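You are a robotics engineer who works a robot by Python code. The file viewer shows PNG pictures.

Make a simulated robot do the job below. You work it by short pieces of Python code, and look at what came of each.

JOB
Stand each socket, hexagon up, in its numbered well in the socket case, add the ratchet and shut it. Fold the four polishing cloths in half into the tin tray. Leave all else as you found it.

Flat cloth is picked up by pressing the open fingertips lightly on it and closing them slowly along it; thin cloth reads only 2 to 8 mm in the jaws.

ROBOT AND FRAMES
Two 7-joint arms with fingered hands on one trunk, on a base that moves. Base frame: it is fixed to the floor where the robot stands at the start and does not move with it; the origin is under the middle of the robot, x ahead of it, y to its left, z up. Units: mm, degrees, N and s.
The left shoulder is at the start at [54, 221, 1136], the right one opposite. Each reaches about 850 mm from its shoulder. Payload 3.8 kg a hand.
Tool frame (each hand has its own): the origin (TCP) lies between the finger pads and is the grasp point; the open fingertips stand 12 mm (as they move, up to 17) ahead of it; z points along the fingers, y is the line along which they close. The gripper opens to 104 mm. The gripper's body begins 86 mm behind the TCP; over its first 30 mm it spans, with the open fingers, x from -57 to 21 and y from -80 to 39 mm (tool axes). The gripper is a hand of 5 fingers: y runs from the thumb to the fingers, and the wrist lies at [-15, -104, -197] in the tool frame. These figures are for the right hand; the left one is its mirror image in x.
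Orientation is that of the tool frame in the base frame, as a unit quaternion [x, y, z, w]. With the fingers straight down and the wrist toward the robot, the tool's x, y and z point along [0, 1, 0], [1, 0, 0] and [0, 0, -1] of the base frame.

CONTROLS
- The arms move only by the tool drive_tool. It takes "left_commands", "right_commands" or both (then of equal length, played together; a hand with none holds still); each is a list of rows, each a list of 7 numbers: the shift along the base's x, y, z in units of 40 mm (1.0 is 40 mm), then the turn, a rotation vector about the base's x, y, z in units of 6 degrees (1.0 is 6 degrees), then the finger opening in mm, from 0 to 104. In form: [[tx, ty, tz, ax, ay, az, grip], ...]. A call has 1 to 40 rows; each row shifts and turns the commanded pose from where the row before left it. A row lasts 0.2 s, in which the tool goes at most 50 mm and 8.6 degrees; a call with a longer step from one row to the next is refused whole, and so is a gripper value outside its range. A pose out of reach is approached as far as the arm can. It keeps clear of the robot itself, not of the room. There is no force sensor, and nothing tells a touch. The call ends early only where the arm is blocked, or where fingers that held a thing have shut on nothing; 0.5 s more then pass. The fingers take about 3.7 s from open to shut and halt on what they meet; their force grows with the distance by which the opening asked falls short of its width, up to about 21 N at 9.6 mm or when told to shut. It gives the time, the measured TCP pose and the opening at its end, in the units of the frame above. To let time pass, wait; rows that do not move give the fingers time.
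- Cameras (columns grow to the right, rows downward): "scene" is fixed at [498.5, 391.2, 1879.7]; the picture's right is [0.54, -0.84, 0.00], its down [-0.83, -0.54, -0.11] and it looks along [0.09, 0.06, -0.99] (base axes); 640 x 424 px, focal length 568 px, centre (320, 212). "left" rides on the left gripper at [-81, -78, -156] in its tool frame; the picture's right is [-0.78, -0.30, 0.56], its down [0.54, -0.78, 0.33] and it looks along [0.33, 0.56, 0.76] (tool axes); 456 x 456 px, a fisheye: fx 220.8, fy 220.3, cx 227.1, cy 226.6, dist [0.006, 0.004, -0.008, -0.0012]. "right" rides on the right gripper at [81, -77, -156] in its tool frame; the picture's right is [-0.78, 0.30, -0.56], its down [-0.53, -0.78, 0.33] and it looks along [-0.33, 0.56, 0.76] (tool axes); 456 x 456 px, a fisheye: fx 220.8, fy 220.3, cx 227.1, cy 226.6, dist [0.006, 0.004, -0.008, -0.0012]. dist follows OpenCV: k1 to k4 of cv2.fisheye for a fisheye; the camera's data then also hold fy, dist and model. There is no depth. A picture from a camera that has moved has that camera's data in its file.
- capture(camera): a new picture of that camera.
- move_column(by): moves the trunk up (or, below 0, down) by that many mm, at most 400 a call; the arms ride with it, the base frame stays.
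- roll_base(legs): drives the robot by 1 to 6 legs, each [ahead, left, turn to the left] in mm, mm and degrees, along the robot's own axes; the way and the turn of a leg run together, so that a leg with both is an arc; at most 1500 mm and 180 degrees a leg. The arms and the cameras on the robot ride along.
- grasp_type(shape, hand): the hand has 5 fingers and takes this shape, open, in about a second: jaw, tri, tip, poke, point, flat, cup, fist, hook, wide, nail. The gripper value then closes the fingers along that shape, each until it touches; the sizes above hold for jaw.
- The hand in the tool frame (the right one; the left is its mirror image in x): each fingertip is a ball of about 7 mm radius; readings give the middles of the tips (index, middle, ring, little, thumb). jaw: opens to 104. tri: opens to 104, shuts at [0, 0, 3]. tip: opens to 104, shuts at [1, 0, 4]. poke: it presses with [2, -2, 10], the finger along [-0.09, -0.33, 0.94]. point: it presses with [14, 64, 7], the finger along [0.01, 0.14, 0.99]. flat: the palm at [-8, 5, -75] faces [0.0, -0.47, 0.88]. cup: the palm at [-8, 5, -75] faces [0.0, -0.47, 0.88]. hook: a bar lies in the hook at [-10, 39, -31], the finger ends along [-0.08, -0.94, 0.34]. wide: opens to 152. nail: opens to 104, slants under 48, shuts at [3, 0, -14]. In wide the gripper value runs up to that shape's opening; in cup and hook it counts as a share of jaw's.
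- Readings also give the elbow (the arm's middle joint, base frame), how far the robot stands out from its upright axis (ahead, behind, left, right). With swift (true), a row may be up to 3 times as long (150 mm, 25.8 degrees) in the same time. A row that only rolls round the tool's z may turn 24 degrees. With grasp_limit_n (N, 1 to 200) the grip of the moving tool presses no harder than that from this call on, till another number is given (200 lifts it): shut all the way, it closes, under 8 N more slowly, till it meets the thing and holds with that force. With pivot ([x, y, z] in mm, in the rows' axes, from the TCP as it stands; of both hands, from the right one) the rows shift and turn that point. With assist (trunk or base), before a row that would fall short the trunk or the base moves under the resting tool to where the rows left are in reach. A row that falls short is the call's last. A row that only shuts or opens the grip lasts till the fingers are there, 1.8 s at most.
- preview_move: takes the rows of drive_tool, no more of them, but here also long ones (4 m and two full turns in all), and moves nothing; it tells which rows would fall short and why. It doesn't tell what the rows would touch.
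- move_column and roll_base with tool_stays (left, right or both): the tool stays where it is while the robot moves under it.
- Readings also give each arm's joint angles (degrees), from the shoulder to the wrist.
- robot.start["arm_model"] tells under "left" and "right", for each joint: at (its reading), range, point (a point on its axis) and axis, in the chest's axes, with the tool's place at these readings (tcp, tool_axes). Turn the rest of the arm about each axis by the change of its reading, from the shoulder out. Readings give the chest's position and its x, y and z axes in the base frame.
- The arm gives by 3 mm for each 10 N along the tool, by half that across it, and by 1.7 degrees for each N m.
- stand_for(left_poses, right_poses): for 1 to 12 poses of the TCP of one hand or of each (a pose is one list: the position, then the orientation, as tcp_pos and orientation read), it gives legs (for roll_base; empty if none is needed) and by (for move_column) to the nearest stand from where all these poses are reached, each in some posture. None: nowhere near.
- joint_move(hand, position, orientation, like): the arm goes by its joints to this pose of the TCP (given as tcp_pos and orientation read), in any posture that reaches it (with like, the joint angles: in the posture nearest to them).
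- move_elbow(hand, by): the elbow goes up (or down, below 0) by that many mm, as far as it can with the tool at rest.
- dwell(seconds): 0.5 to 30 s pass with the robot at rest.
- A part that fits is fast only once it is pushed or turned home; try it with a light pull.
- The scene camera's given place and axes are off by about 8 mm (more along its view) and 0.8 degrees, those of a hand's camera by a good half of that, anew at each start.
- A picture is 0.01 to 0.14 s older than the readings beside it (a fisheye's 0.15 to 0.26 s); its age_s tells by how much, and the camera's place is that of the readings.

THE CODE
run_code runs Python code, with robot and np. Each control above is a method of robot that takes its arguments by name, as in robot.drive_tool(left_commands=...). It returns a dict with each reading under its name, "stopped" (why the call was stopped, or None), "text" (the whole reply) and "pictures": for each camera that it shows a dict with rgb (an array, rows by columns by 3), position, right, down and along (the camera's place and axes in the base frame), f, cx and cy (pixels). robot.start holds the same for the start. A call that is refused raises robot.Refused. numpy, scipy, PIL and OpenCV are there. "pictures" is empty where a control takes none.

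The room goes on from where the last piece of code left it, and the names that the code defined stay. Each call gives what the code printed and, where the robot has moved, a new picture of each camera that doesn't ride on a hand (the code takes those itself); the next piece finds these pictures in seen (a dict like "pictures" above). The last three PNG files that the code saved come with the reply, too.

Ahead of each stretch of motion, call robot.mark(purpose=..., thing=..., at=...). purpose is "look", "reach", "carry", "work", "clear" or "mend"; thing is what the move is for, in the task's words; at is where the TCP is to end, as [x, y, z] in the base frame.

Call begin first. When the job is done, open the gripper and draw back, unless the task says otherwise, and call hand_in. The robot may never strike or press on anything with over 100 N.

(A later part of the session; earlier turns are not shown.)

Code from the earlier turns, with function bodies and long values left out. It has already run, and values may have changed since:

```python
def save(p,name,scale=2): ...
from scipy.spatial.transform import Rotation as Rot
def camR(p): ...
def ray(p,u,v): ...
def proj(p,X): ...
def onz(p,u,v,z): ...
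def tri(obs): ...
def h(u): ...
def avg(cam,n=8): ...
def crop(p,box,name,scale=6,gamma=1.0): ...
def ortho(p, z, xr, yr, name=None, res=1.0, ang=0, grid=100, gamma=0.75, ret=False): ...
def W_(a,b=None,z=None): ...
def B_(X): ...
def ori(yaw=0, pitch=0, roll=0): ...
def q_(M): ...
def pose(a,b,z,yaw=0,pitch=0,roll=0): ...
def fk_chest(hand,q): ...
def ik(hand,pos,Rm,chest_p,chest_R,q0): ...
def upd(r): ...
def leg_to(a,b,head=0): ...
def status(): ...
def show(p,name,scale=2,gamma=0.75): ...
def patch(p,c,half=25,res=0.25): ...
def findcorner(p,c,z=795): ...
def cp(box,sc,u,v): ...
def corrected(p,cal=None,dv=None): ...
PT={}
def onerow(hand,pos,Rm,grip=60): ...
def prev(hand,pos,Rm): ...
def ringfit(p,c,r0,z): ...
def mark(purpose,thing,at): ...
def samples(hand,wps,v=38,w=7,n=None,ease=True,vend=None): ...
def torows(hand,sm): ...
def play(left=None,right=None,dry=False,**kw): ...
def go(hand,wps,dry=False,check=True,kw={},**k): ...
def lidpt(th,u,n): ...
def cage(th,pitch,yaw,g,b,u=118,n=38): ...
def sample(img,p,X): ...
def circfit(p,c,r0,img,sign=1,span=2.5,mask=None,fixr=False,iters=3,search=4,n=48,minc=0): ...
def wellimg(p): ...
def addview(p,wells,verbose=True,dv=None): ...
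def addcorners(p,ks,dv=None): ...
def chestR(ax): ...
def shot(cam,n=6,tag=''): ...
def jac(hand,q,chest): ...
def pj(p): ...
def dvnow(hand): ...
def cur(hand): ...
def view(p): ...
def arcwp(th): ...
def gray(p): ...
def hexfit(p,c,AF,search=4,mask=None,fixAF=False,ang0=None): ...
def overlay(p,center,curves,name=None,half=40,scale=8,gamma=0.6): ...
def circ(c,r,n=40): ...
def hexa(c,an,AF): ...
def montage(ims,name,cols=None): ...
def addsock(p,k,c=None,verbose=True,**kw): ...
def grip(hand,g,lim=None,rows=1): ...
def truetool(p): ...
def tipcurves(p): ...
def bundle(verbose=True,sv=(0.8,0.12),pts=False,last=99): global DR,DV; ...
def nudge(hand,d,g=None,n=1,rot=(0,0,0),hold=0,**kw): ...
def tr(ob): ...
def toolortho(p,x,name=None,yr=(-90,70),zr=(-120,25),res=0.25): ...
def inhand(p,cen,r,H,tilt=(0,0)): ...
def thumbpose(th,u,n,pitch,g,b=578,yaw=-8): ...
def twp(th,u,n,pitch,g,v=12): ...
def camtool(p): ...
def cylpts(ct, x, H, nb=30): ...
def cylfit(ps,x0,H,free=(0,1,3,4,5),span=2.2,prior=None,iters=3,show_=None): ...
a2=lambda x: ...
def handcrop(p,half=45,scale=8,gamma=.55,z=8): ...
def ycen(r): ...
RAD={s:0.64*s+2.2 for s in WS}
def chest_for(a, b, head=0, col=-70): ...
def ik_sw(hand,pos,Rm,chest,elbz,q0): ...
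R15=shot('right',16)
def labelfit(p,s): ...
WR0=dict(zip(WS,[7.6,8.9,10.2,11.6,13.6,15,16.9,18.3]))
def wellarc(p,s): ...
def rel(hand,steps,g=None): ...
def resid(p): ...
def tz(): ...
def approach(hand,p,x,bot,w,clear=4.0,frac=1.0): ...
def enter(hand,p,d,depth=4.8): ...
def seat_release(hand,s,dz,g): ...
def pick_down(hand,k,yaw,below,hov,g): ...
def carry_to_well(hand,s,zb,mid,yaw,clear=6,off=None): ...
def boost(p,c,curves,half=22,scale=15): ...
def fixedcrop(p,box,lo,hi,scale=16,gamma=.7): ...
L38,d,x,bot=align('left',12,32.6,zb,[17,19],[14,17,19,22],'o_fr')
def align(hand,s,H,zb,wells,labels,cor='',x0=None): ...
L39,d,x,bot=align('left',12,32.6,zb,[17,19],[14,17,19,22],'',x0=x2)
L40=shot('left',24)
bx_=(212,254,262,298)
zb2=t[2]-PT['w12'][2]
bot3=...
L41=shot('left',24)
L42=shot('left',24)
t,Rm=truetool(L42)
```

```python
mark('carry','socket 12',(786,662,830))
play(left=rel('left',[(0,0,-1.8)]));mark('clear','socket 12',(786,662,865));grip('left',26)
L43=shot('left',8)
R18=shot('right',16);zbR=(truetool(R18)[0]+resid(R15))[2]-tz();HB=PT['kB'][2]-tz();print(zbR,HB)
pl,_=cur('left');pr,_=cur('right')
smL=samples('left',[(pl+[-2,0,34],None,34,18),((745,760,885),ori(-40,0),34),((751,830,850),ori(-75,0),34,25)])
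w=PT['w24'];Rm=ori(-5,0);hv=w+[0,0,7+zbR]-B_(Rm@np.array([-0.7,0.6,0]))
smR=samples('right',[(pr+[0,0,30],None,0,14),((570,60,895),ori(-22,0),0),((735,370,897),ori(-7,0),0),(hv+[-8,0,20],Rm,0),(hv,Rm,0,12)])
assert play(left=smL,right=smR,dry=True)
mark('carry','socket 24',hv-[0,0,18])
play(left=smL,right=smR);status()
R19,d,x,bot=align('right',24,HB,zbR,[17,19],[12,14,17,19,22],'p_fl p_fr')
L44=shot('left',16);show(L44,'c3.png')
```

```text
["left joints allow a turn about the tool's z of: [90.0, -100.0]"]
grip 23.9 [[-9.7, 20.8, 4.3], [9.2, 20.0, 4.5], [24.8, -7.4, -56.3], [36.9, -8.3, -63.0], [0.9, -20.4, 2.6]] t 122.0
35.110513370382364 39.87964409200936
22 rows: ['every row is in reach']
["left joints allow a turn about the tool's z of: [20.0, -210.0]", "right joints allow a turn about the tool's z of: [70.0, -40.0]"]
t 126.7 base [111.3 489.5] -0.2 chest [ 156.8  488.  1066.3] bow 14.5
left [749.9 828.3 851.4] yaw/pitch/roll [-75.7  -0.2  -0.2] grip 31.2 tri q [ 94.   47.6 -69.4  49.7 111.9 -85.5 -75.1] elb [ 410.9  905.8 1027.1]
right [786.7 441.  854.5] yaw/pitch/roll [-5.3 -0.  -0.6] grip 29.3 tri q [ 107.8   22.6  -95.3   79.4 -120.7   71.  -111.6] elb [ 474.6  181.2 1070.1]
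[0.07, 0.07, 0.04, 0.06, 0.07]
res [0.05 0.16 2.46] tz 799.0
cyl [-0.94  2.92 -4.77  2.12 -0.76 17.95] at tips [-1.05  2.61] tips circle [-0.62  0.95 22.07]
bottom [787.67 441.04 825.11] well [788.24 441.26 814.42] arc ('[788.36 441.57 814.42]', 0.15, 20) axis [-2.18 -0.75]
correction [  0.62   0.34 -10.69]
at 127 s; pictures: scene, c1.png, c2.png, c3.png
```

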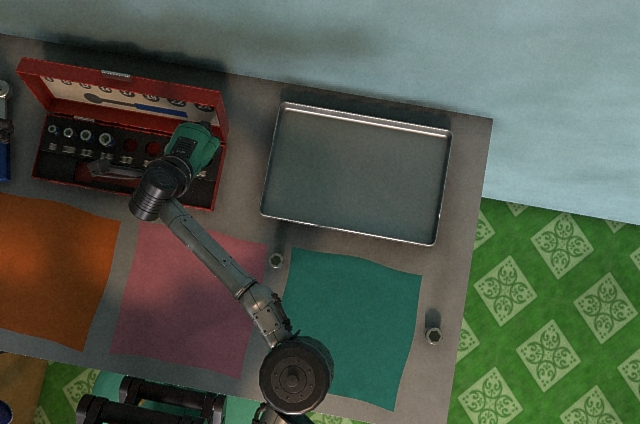

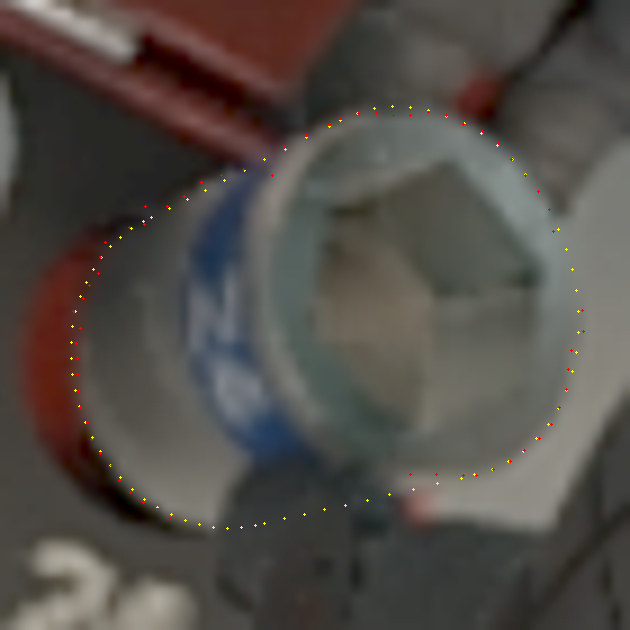

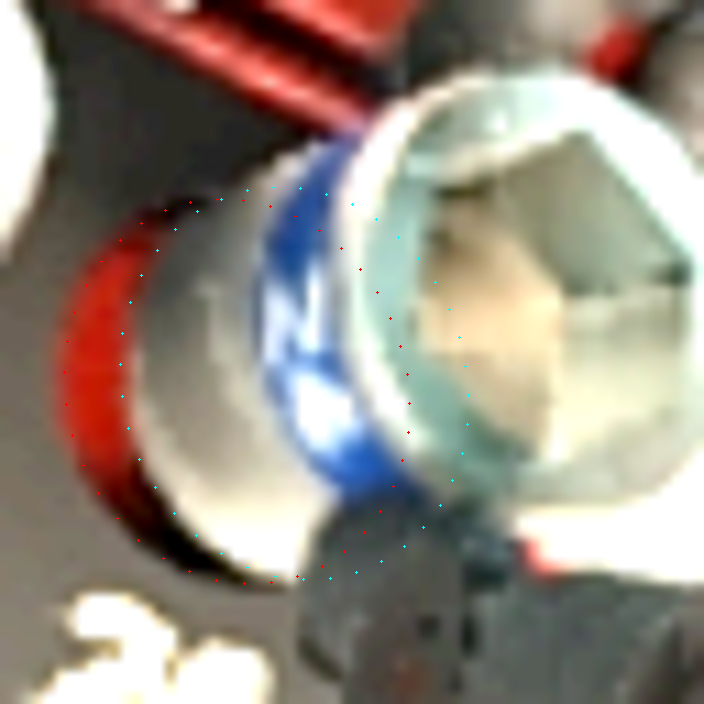

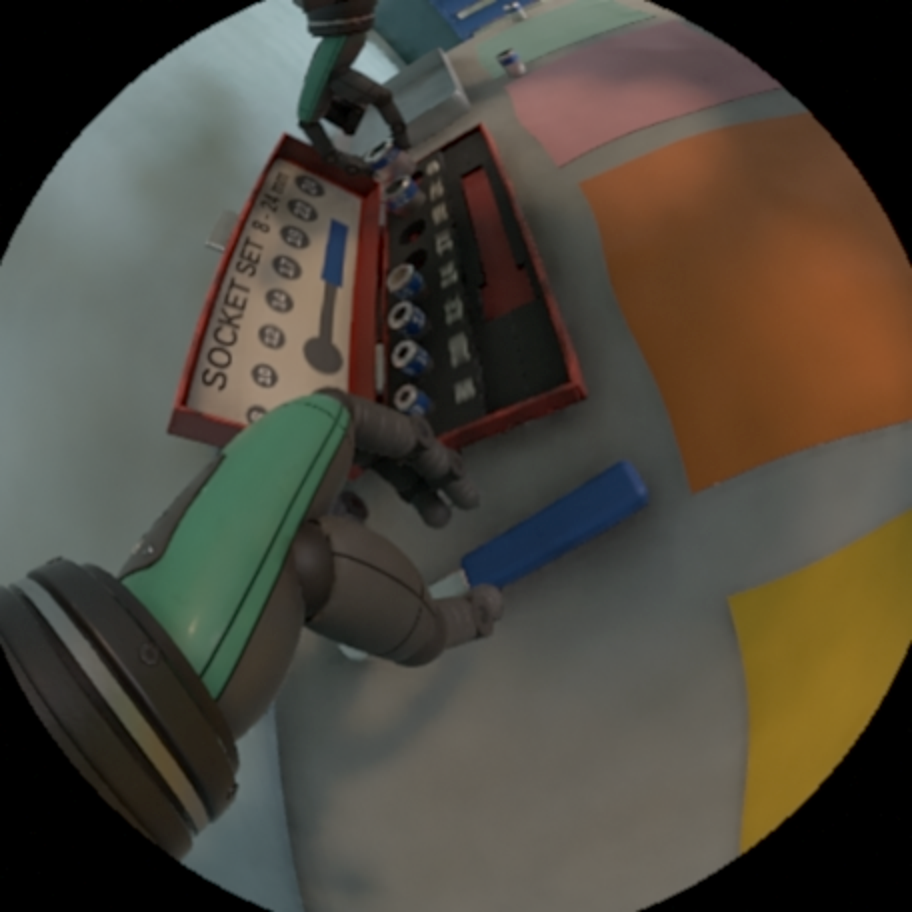

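```python
L44=shot('left',40)
print([labelfit(L44,k) for k in(10,12,14,17,19,22,24)]);addcorners(L44,'o_fr o_fl p_fl y_fr');bundle(last=2)
t,Rm=truetool(R19)
x,bot=cylfit([R19],[-1.5,1.5,zbR-HB,0,0,17.6],HB,span=3,show_='c1.png');print(a2(x),a2(bot),a2(t+Rm@bot),a2(PT['w24']))
ax=Rot.from_rotvec(np.radians([x[3],x[4],0])).as_matrix()
cv=[(t+(x[:3]+circ([0,0,0],x[5])@ax.T)@Rm.T,'yellow'),(t+(x[:3]+circ([0,0,HB],x[5])@ax.T)@Rm.T,'cyan'),(circ(PT['w24'],18.3),'red')]
montage([overlay(view(L44),t+[0,0,-20],cv,half=20,scale=16,gamma=.55),overlay(view(L44),t+[0,0,-20],[],half=20,scale=16,gamma=.55)],'c2.png')
```

```text
[(array([ 0.1, -1.4,  0.3]), np.float64(9.6), 0.14), (array([ 0.1, -1.7,  0.3]), np.float64(10.9), 0.32), (array([ 0.1, -2. ,  0.3]), np.float64(12.2), 0.24), (array([ 0.1, -2.5,  0.4]), np.float64(14.0), 0.26), (array([ 0.1, -3.2,  0.4]), np.float64(15.4), 0.26), (array([ 0.1, -3.8,  0.3]), np.float64(17.3), 0.28), (array([ 0.2, -4.7,  0.5]), np.float64(18.6), 0.21)]
no o_fr [640.3 560.7]
no p_fl [647.5 524. ]
scene [ 4.41  4.54  6.02  0.3  -0.78 -0.43] 
left [-2.18 -6.02  2.96 -0.06  0.01 -0.26] [-0.09 -0.19 -0.15 -0.38 -0.55 -0.08  0.2 ]
right [-0.91 -4.04  2.48 -0.09  0.18 -0.41] [ 0.33  0.05  0.08  0.16  0.36 -0.07  0.12]
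76 right rms 0.08 [-0.18  1.79  5.9   0.4  -0.09  0.13] res [0.05 0.17 2.44 0.01 0.01 0.09] []
78 left rms 0.04 [-0.19  2.26 -3.41  0.59  0.49  0.43] res [ 0.19  0.07 -0.1   0.03  0.02  0.1 ] []
[-0.82  2.8  -4.77  1.8  -0.98 18.06] [-1.5   1.54 35.08] [787.89 441.08 825.32] [788.4  441.31 814.59]
at 127 s; pictures: c1.png, c2.png
```

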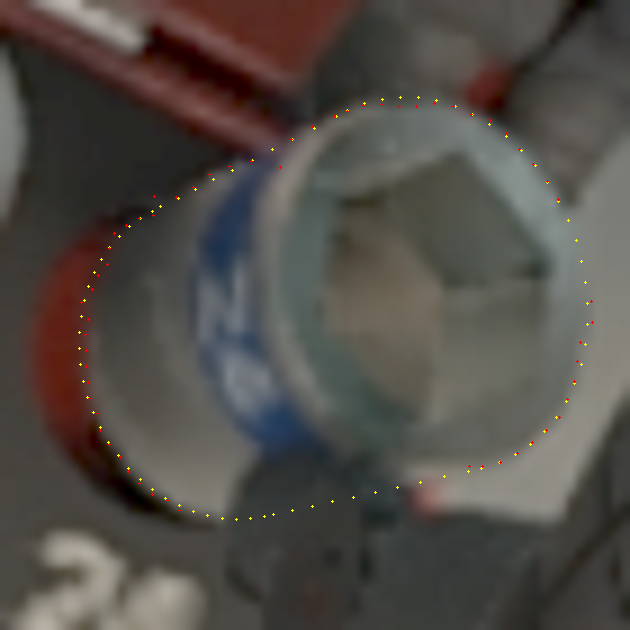

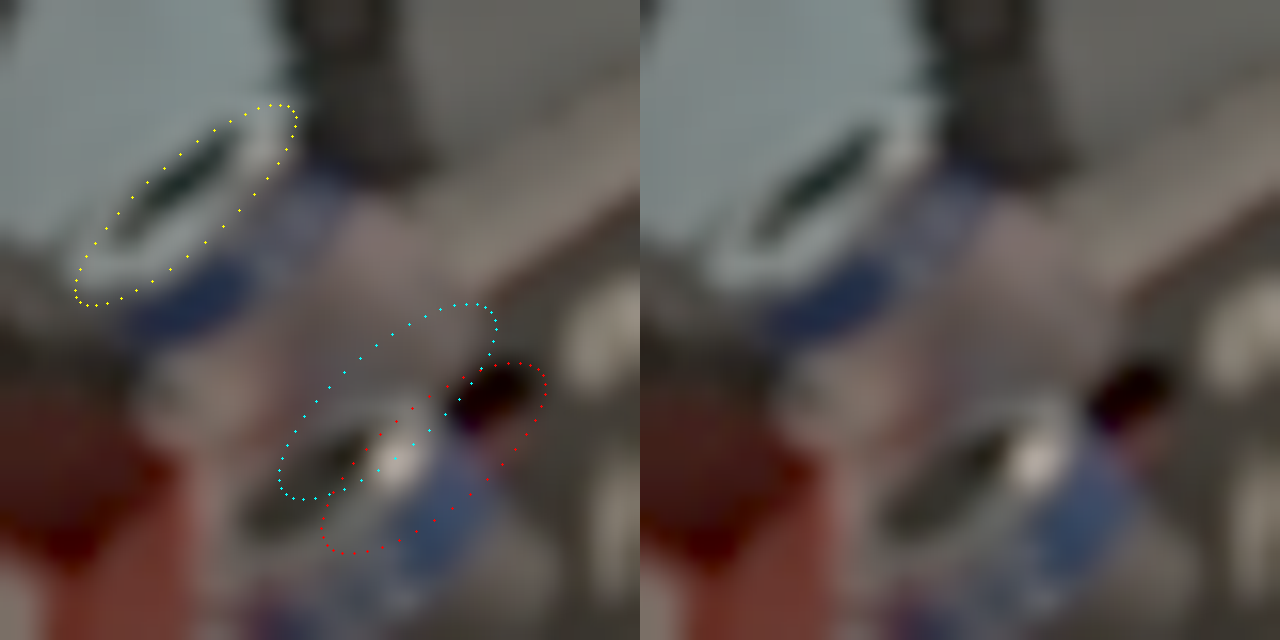

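```python
zbR=33.5
x,bot=cylfit([R19],[-0.5,1.5,zbR-HB,1,0,17.8],HB,span=3,free=(0,1,3,4));print(a2(x),a2(bot))
tg,Rn=approach('right',R19,x,bot,PT['w24'],clear=4,frac=0.7)
go('right',[(tg,Rn,0,5)],check=False)
R20,d,x,bot=align('right',24,HB,zbR,[17,19],[12,14,17,19,22],'p_fl p_fr',x0=x)
L45=shot('left',30);DVcopy=DV[L44['id']]
def sideview(p,x,H,s,name):
    t,Rm=truetool(p);ax=Rot.from_rotvec(np.radians([x[3],x[4],0])).as_matrix()
    q=shot('left',30);v=dict(view(L44));v['rgb']=q['rgb']
    cv=[(t+(x[:3]+circ([0,0,0],x[5])@ax.T)@Rm.T,'yellow'),(t+(x[:3]+circ([0,0,H],x[5])@ax.T)@Rm.T,'cyan'),(circ(PT[f'w{s}'],WR0[s]),'red')]
    montage([overlay(v,t+[0,0,-20],cv,half=20,scale=16,gamma=.55),overlay(v,t+[0,0,-20],[],half=20,scale=16,gamma=.55)],name)
sideview(R20,x,HB,24,'c3.png')
```

```text
[ 0.05  2.06 -6.38  1.75 -1.08 17.8 ] [-0.69  0.84 33.47]
["right joints allow a turn about the tool's z of: [70.0, -40.0]"]
[0.07, 0.09, 0.07, 0.04, 0.07]
res [ 0.02  0.78 -0.1 ] tz 799.2
cyl [ 0.35  1.01 -6.38 -0.06 -0.98 17.8 ] at tips [0.19 1.02] tips circle [-0.15  0.63 22.16]
bottom [788.58 441.28 816.04] well [788.38 441.28 814.76] arc ('[787.55 441.83 814.76]', 0.15, 18) axis [ 1.16 -0.57]
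correction [-0.53  0.22 -1.28]
at 128 s; pictures: scene, c1.png, c2.png, c3.png
```

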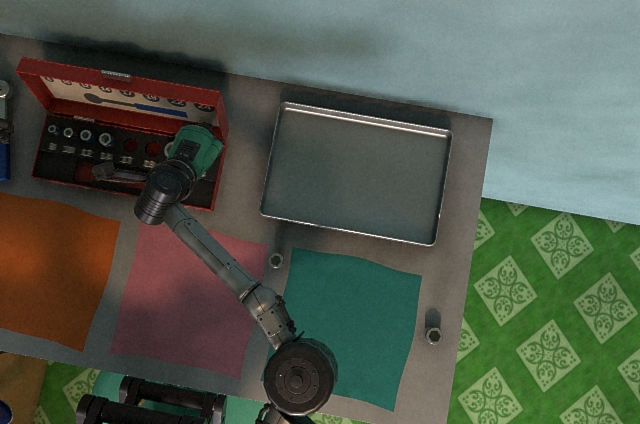

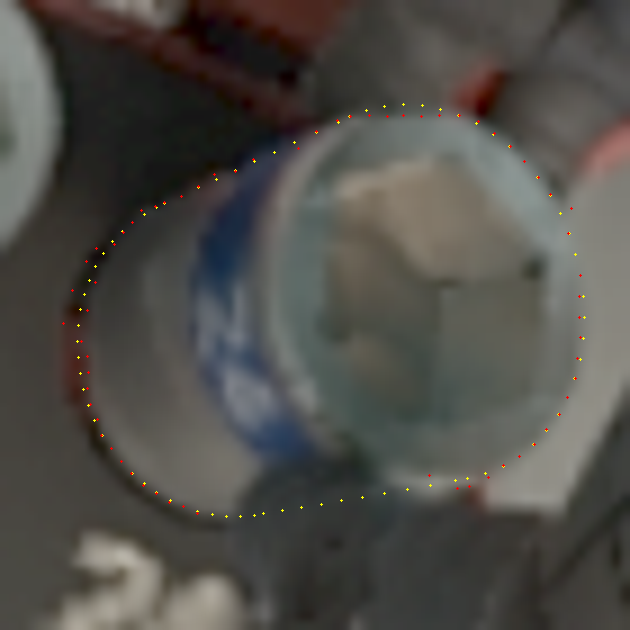

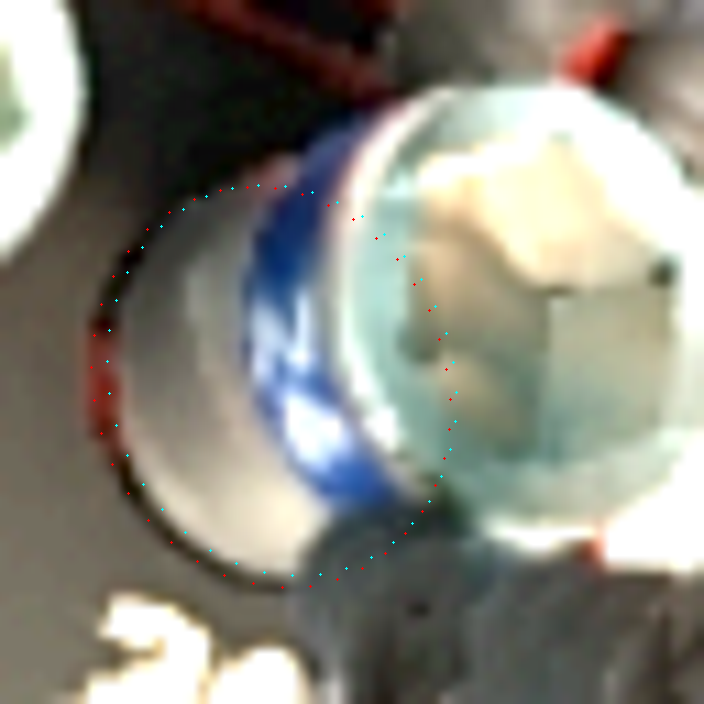

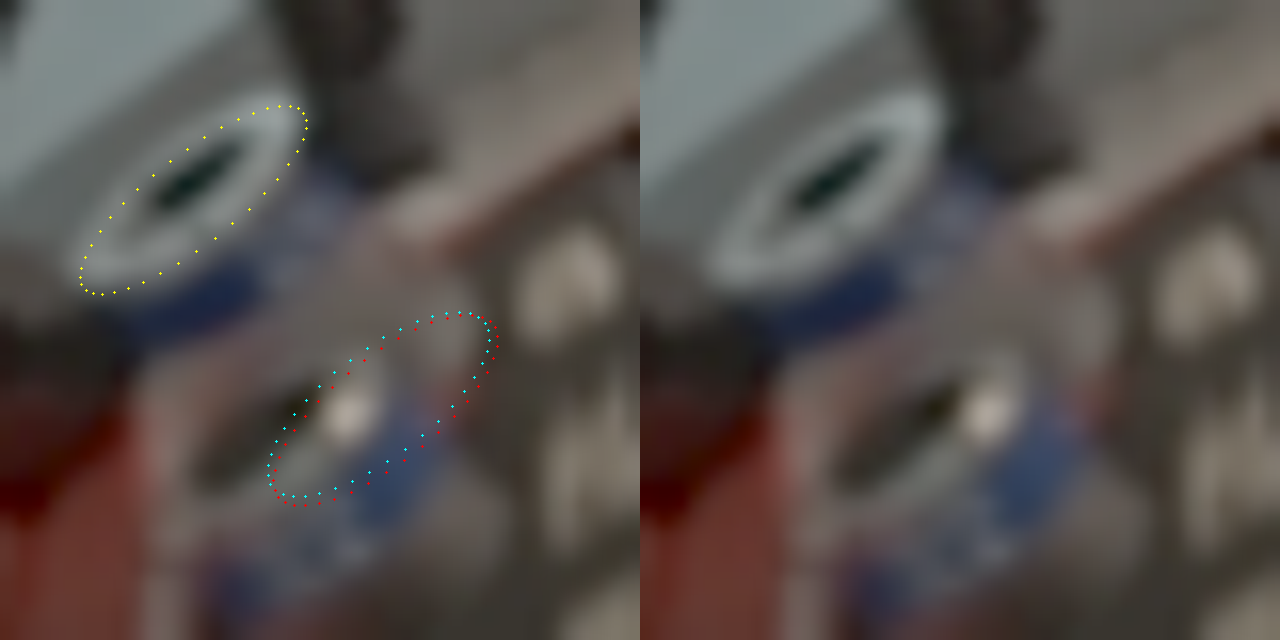

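```python
play(right=rel('right',[(-0.45,0.25,0),(0,0,-2.5),(0,0,-2.5),(0,0,-2.5)]))
R21=shot('right',24);bxr=(188,244,254,302);montage([fixedcrop(R20,bxr,0,120,10),fixedcrop(R21,bxr,0,120,10)],'c1.png');print(a2(B_(R21['tcp']-R20['tcp'])))
```

```text
["right joints allow a turn about the tool's z of: [70.0, -40.0]"]
[-0.4  0.6 -7. ]
at 129 s; pictures: scene, c1.png
```

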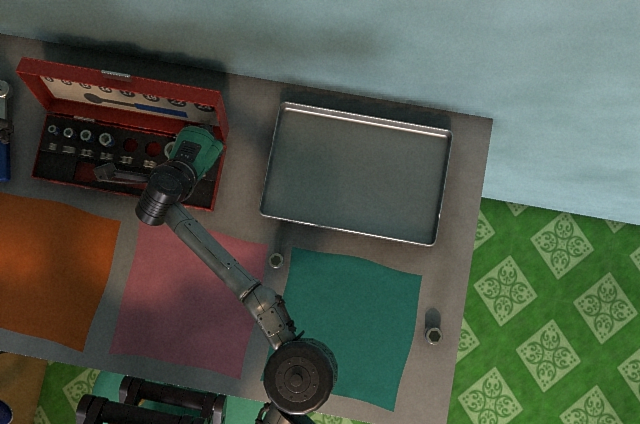

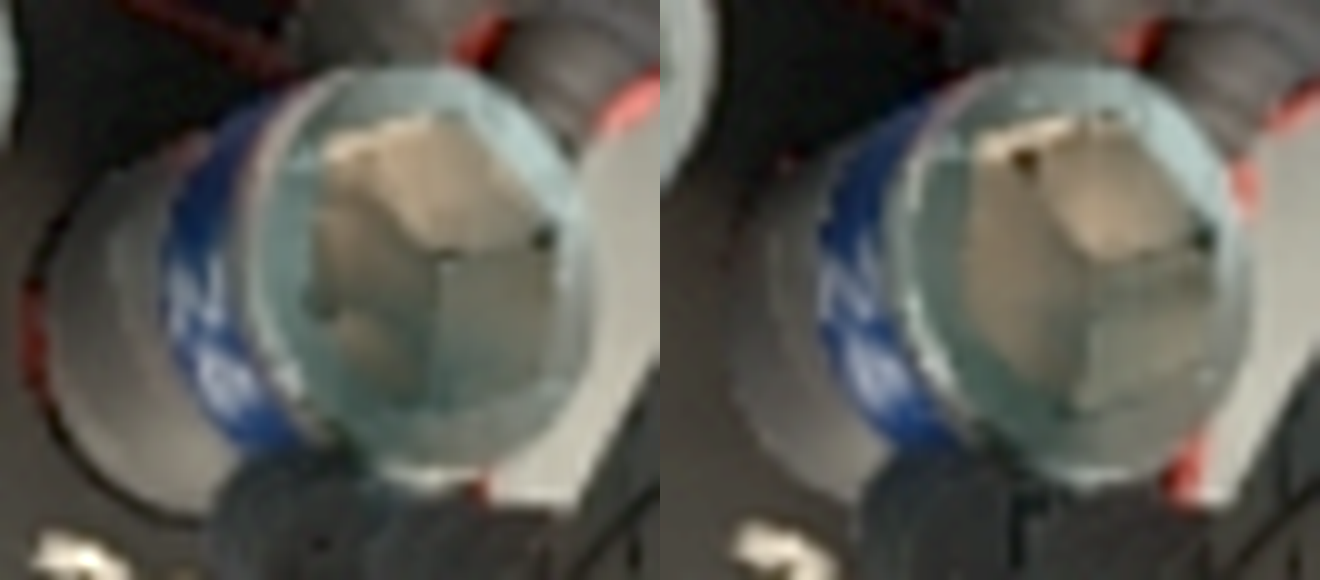

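```python
mark('carry','socket 24',(788,441,836))
R22=seat_release('right',24,-6.0,43)
A=PT['kA'];pr,_=cur('right');y=-25
mark('reach','socket 19',(A[0],A[1],830))
go('right',[(pr+[-2,0,33],None,42,18),((720,330,890),ori(-9,0),40),((600,60,885),ori(-21,0),40),((A[0],A[1],866),ori(y,0),40,25)]);status()
R23=shot('right',20);show(R23,'c2.png');handcrop(R22).save('c3.png')
addsock(R23,'A');addcorners(R23,'g_fr g_nr')
bundle(last=2);print(PT['kA'],tz(),truetool(R23)[0],resid(R23))
```

```text
["right joints allow a turn about the tool's z of: [70.0, -40.0]"]
grip 42.0 [[9.2, 28.2, 3.7], [-8.6, 28.8, 4.5], [-25.3, -6.4, -57.3], [-36.0, -8.4, -63.5], [0.0, -30.0, 3.4]] t 131.5
20 rows: ['every row is in reach']
["right joints allow a turn about the tool's z of: [90.0, -10.0]"]
t 135.8 base [111.3 489.5] -0.2 chest [ 156.2  487.7 1066.1] bow 14.5
left [749.5 827.9 851.9] yaw/pitch/roll [-75.7  -0.2  -0.2] grip 31.2 tri q [ 93.9  47.6 -69.1  49.7 111.7 -85.6 -75. ] elb [ 410.9  905.8 1027.1]
right [545.1 -42.5 863.3] yaw/pitch/roll [-24.8  -0.2  -0. ] grip 39.1 tri q [ 114.   111.5  -96.3  117.2 -112.    62.5 -145.2] elb [ 115.8  -15.4 1040. ]
A 84 right [543.3 -43.4 836. ] [ 0.1 18.7 19.7]
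scene [ 3.77  5.05  5.21  0.31 -0.74 -0.41] 
left [-2.22 -6.02  2.77 -0.05  0.02 -0.26] [-0.08 -0.19 -0.14 -0.37 -0.55 -0.07  0.2 ]
right [-0.88 -4.21  2.41 -0.13  0.16 -0.4 ] [ 0.38  0.06  0.05  0.2   0.37 -0.07  0.14]
79 right rms 0.09 [-0.28  2.33  3.62  0.32 -0.02  0.05] res [-0.01  0.71 -0.09 -0.06  0.09  0.  ] []
84 right rms 0.08 [ 2.78  4.35  2.24  0.44 -0.51  0.13] res [ 1.38  1.86 -0.37  0.02 -0.02  0.06] []
[544.6 -40.6 836.4] 799.4308710603533 [547.9 -38.2 865.5] [ 1.4  1.9 -0.4]
at 136 s; pictures: scene, c2.png, c3.png
```

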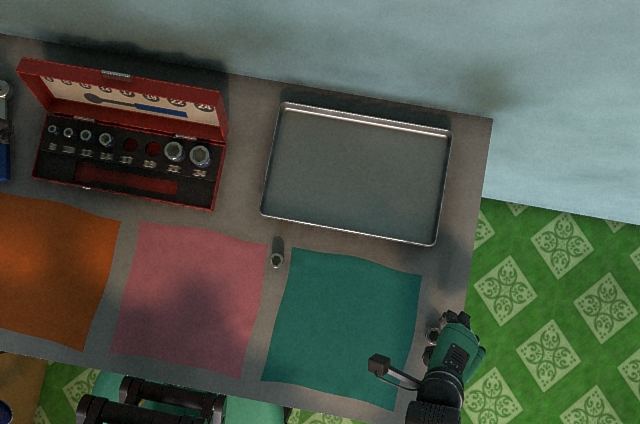

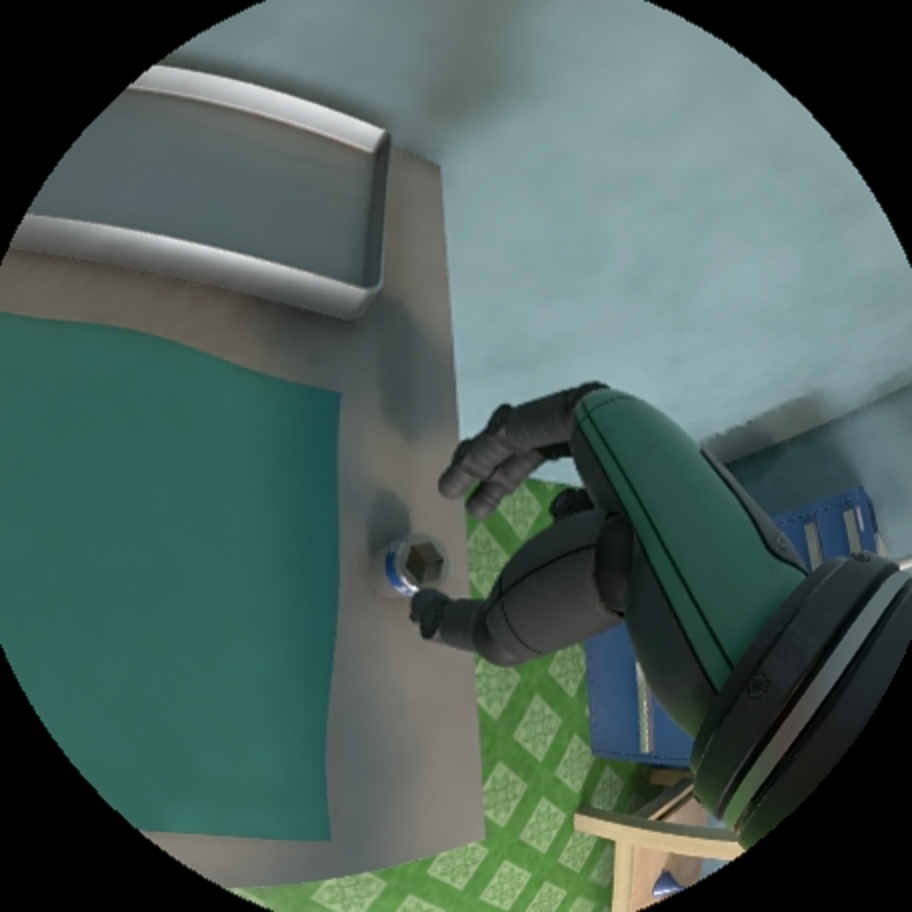

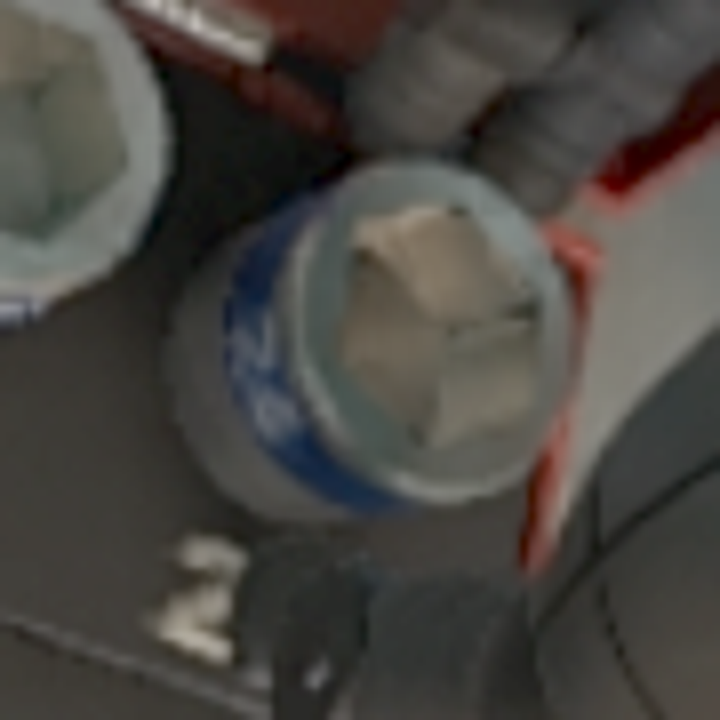

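```python
R24,d=pick_down('right','A',-25,5.5,R23,38)
```

```text
["right joints allow a turn about the tool's z of: [330.0, -10.0]"]
[544.61 -38.07 836.74] [ 0.2 18.2 15.1] in tool [ 4.4   0.3  -6.04] want y 1.0207014076499838
shift [1.25 4.3  0.  ] tool [542.44 -41.93 830.71] zb 30.906424690437007 H 36.933240611196084
at 137 s; pictures: scene, c1.png
```

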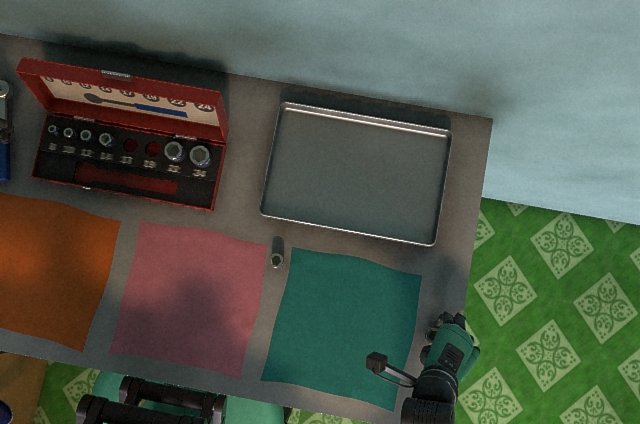

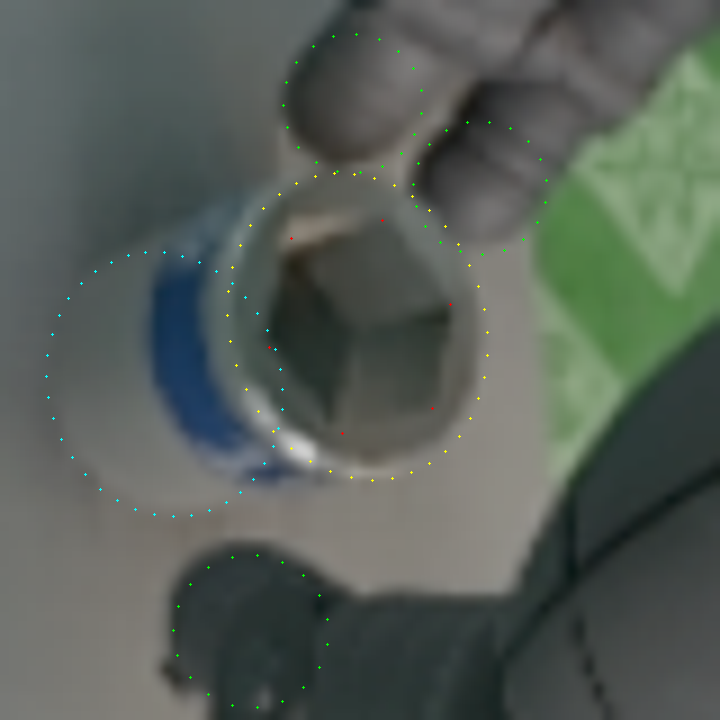

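```python
nudge('right',(1.4,4.8,0),g=35)
R25=shot('right',16);t,Rt=truetool(R25);c=PT['kA']-resid(R23);c[:2]=t[:2]
o=hexfit(view(R25),c,19.2,search=4);print(a2(Rt.T@(o[0]-t)),np.round(o[1:],2))
overlay(view(R25),t,tipcurves(R25)+[(circ(o[0],RAD[19]),'yellow'),(hexa(*o[:3]),'red')],'c1.png',half=40,scale=9)
```

```text
right true [543.5 -37.4 830.7] grip 33.6 t 137.8
[-1.25  2.53 -6.04] [ 0.2 18.8 15.7]
at 138 s; pictures: scene, c1.png
```

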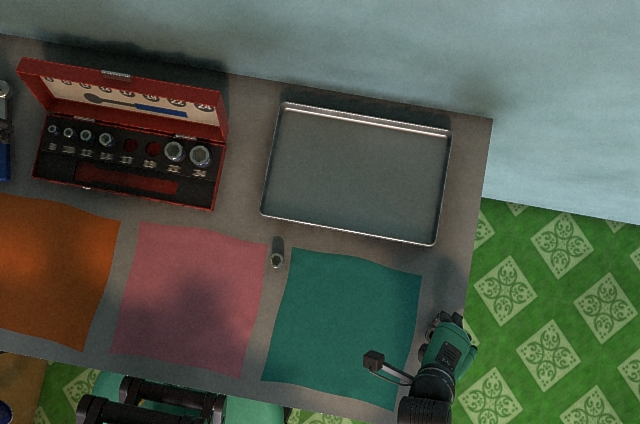

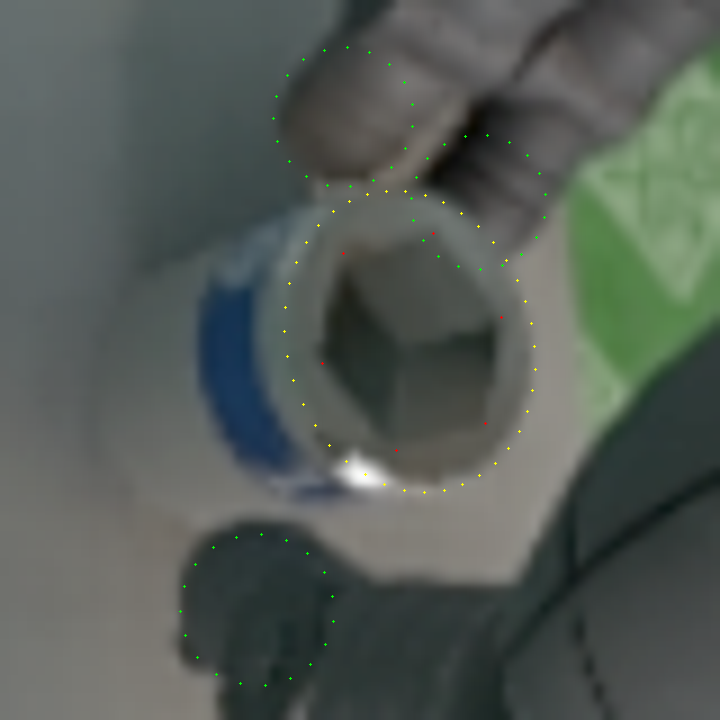

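```python
grip('right',0,7);R26=shot('right',10);zbR=(truetool(R26)[0]+resid(R23))[2]-tz()-0.8;HA=PT['kA'][2]-tz();print(zbR,HA)
carry_to_well('right',19,zbR,[((620,100,893),ori(-18,0),0),((735,440,897),ori(0,0),0)],5,clear=5.5,off=[-0.5,1.2,0])
R27,d,x,bot=align('right',19,HA,zbR,[17],[10,12,14,17,19],'o_fr p_fl')
sideview(R27,x,HA,19,'c3.png')
```

```text
grip 22.0 [[9.0, 17.8, 4.2], [-7.8, 18.7, 4.0], [-25.0, -6.3, -58.8], [-36.3, -7.3, -65.0], [0.5, -17.9, 3.4]] t 139.1
30.097052362983685 36.933240611196084
23 rows: ['every row is in reach']
["right joints allow a turn about the tool's z of: [50.0, -30.0]"]
[0.06, 0.05, 0.08, 0.04, 0.11]
res [ 0.17  0.73 -0.76] tz 799.5
cyl [-0.8  -0.03 -6.84 -1.32  0.56 14.65] at tips [-0.7  0.2] tips circle [ 0.    0.19 19.39]
bottom [785.07 539.91 820.1 ] well [787.52 539.41 814.97] arc None axis [1.52 0.78]
correction [ 2.45 -0.49 -5.13]
at 144 s; pictures: scene, c1.png, c2.png, c3.png
```

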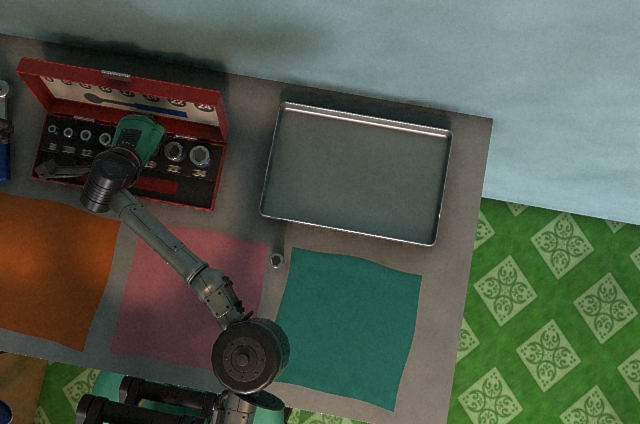

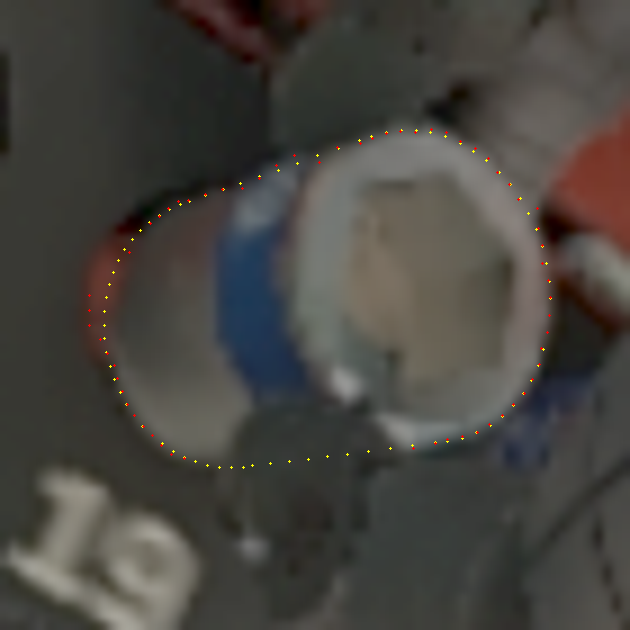

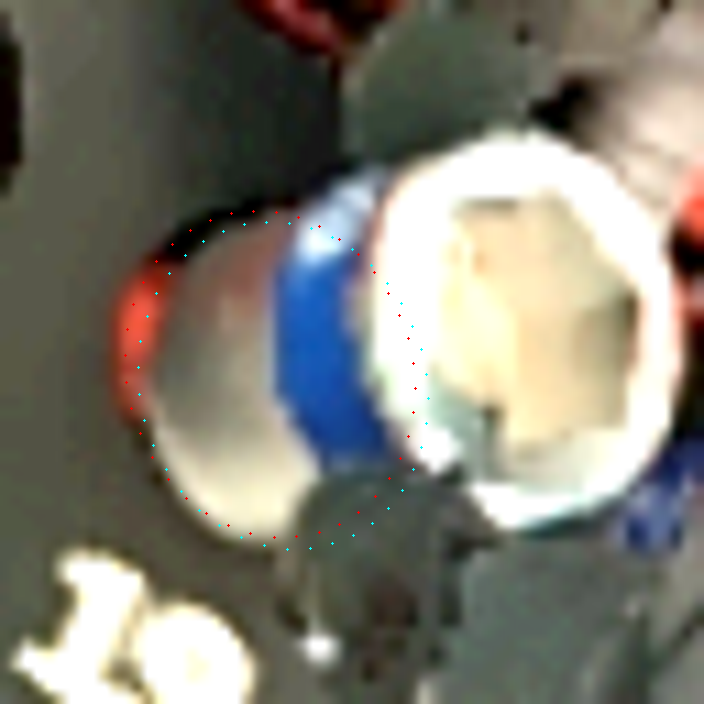

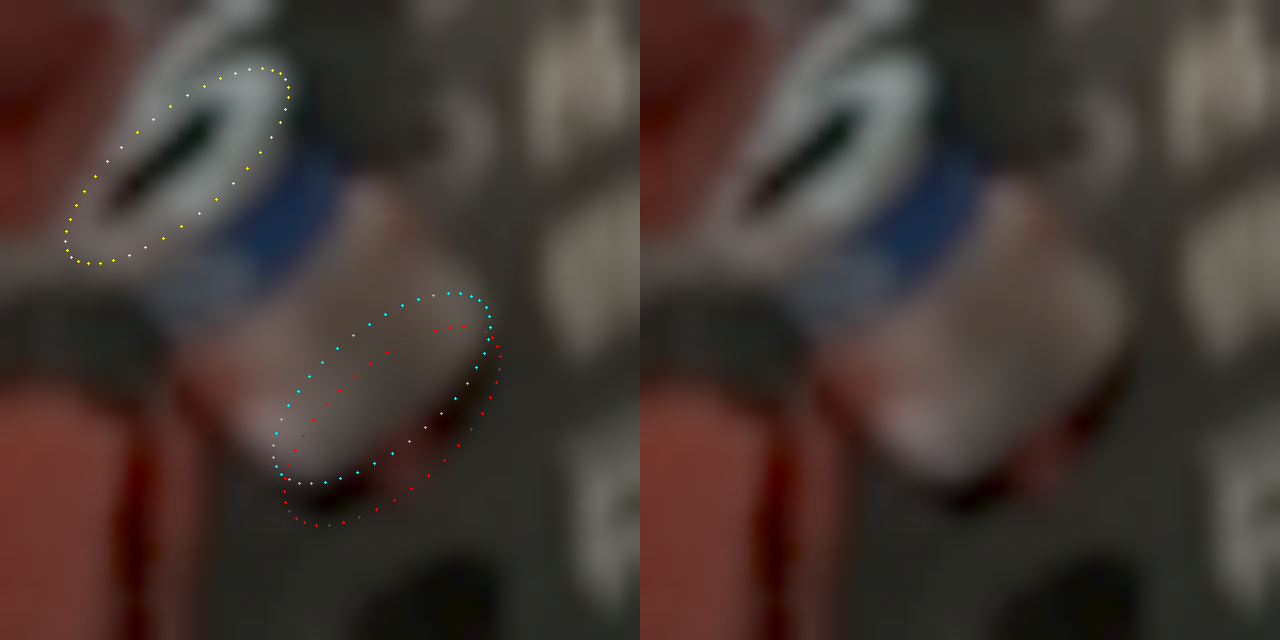

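```python
play(right=rel('right',[(2.4,-0.2,-1.5)]))
R28,d,x,bot=align('right',19,HA,zbR,[17],[10,12,14,17,19],'o_fr p_fl',x0=x)
```

```text
["right joints allow a turn about the tool's z of: [50.0, -30.0]"]
[0.06, 0.06, 0.05, 0.06, 0.14]
res [-1.44  0.93  0.11] tz 799.5
cyl [-1.18  0.44 -6.84 -0.7   0.52 14.65] at tips [-1.08  0.57] tips circle [ 0.    0.19 19.39]
bottom [786.44 539.4  819.24] well [787.53 539.45 814.84] arc None axis [0.88 0.68]
correction [ 1.09  0.05 -4.4 ]
at 145 s; pictures: scene, c1.png, c2.png
```

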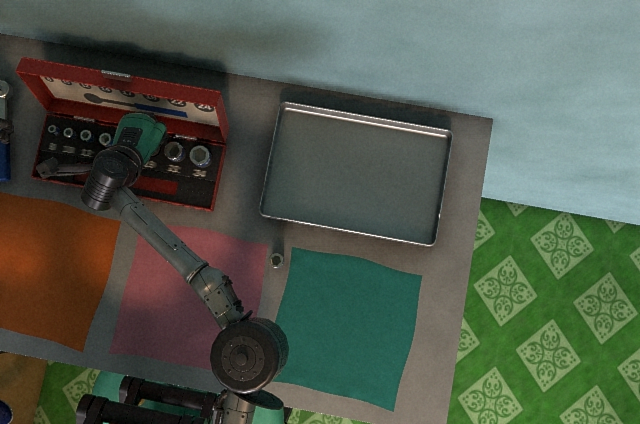

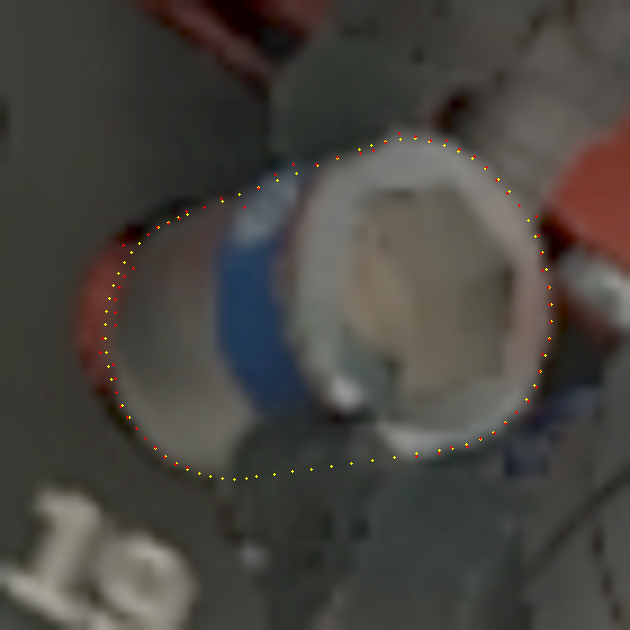

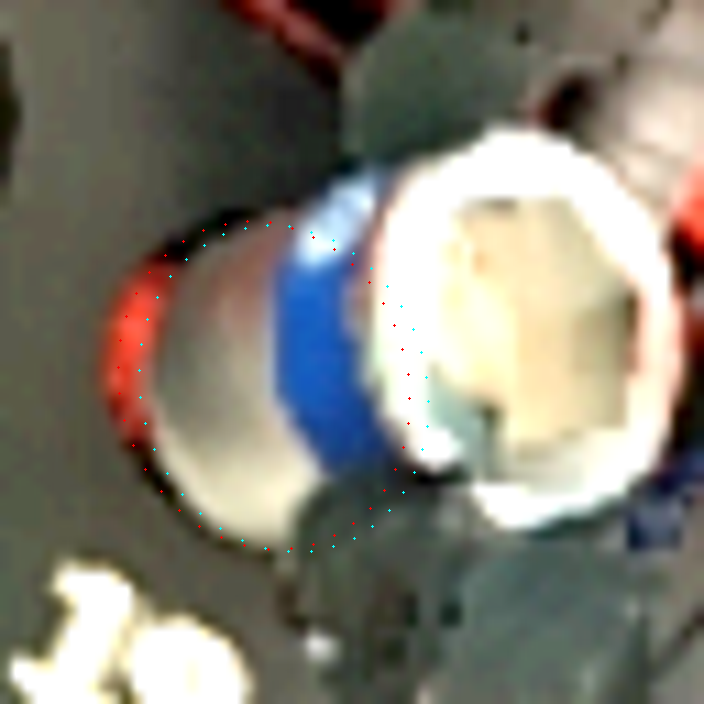

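```python
play(right=rel('right',[(1.1,0.6,-1),(0,0,-2.8),(0,0,-2.8),(0,0,-2.8)]))
R29=shot('right',24);montage([fixedcrop(R28,bxr,0,120,10),fixedcrop(R29,bxr,0,120,10)],'c1.png');print(a2(B_(R29['tcp']-R28['tcp'])))
```

```text
["right joints allow a turn about the tool's z of: [50.0, -30.0]"]
[ 0.84  0.73 -9.6 ]
at 146 s; pictures: scene, c1.png
```

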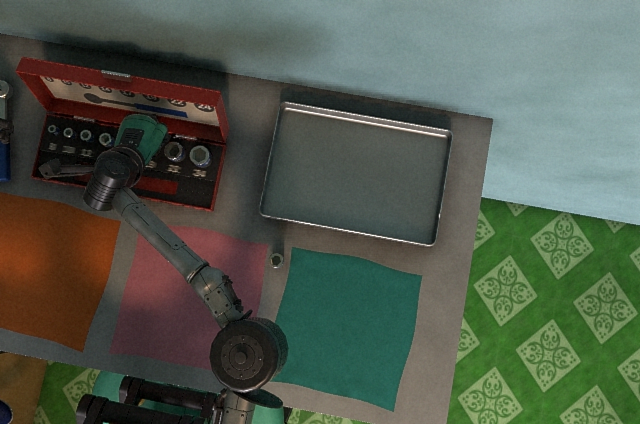

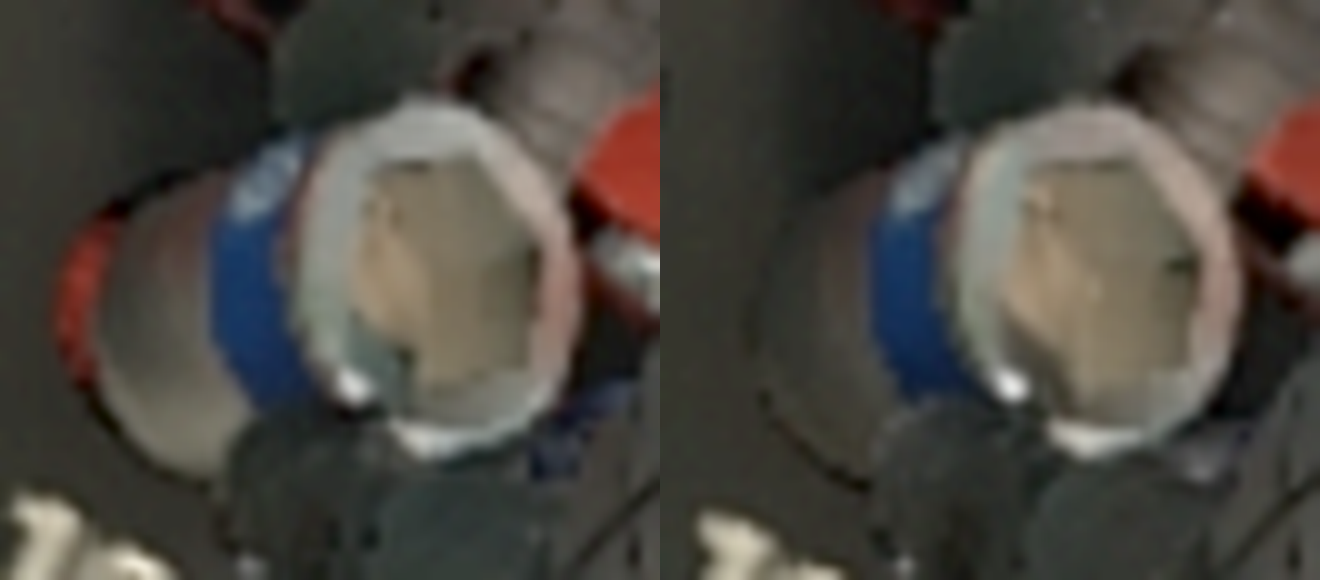

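```python
addview(R29,[17],verbose=False);[labelfit(R29,k) for k in(10,12,14,17,19)];addcorners(R29,'o_fr p_fl');bundle(verbose=False)
t,Rm=truetool(R29);print(a2(t),a2(truetool(R28)[0]),a2(resid(R29)),'bottom',a2(t+Rm@bot),a2(PT['w19']))
sideview(R29,x,HA,19,'c1.png')
boost(R29,t+Rm@np.array([0,1,18]),[(circ(PT['w19'],15),'red'),(circ(t+Rm@bot,14.65),'cyan')],half=32,scale=11).save('c2.png')
```

```text
[788.09 540.48 841.92] [785.39 540.09 849.31] [0.31 0.53 2.11] bottom [789.22 539.81 811.83] [787.56 539.43 814.81]
at 146 s; pictures: c1.png, c2.png
```

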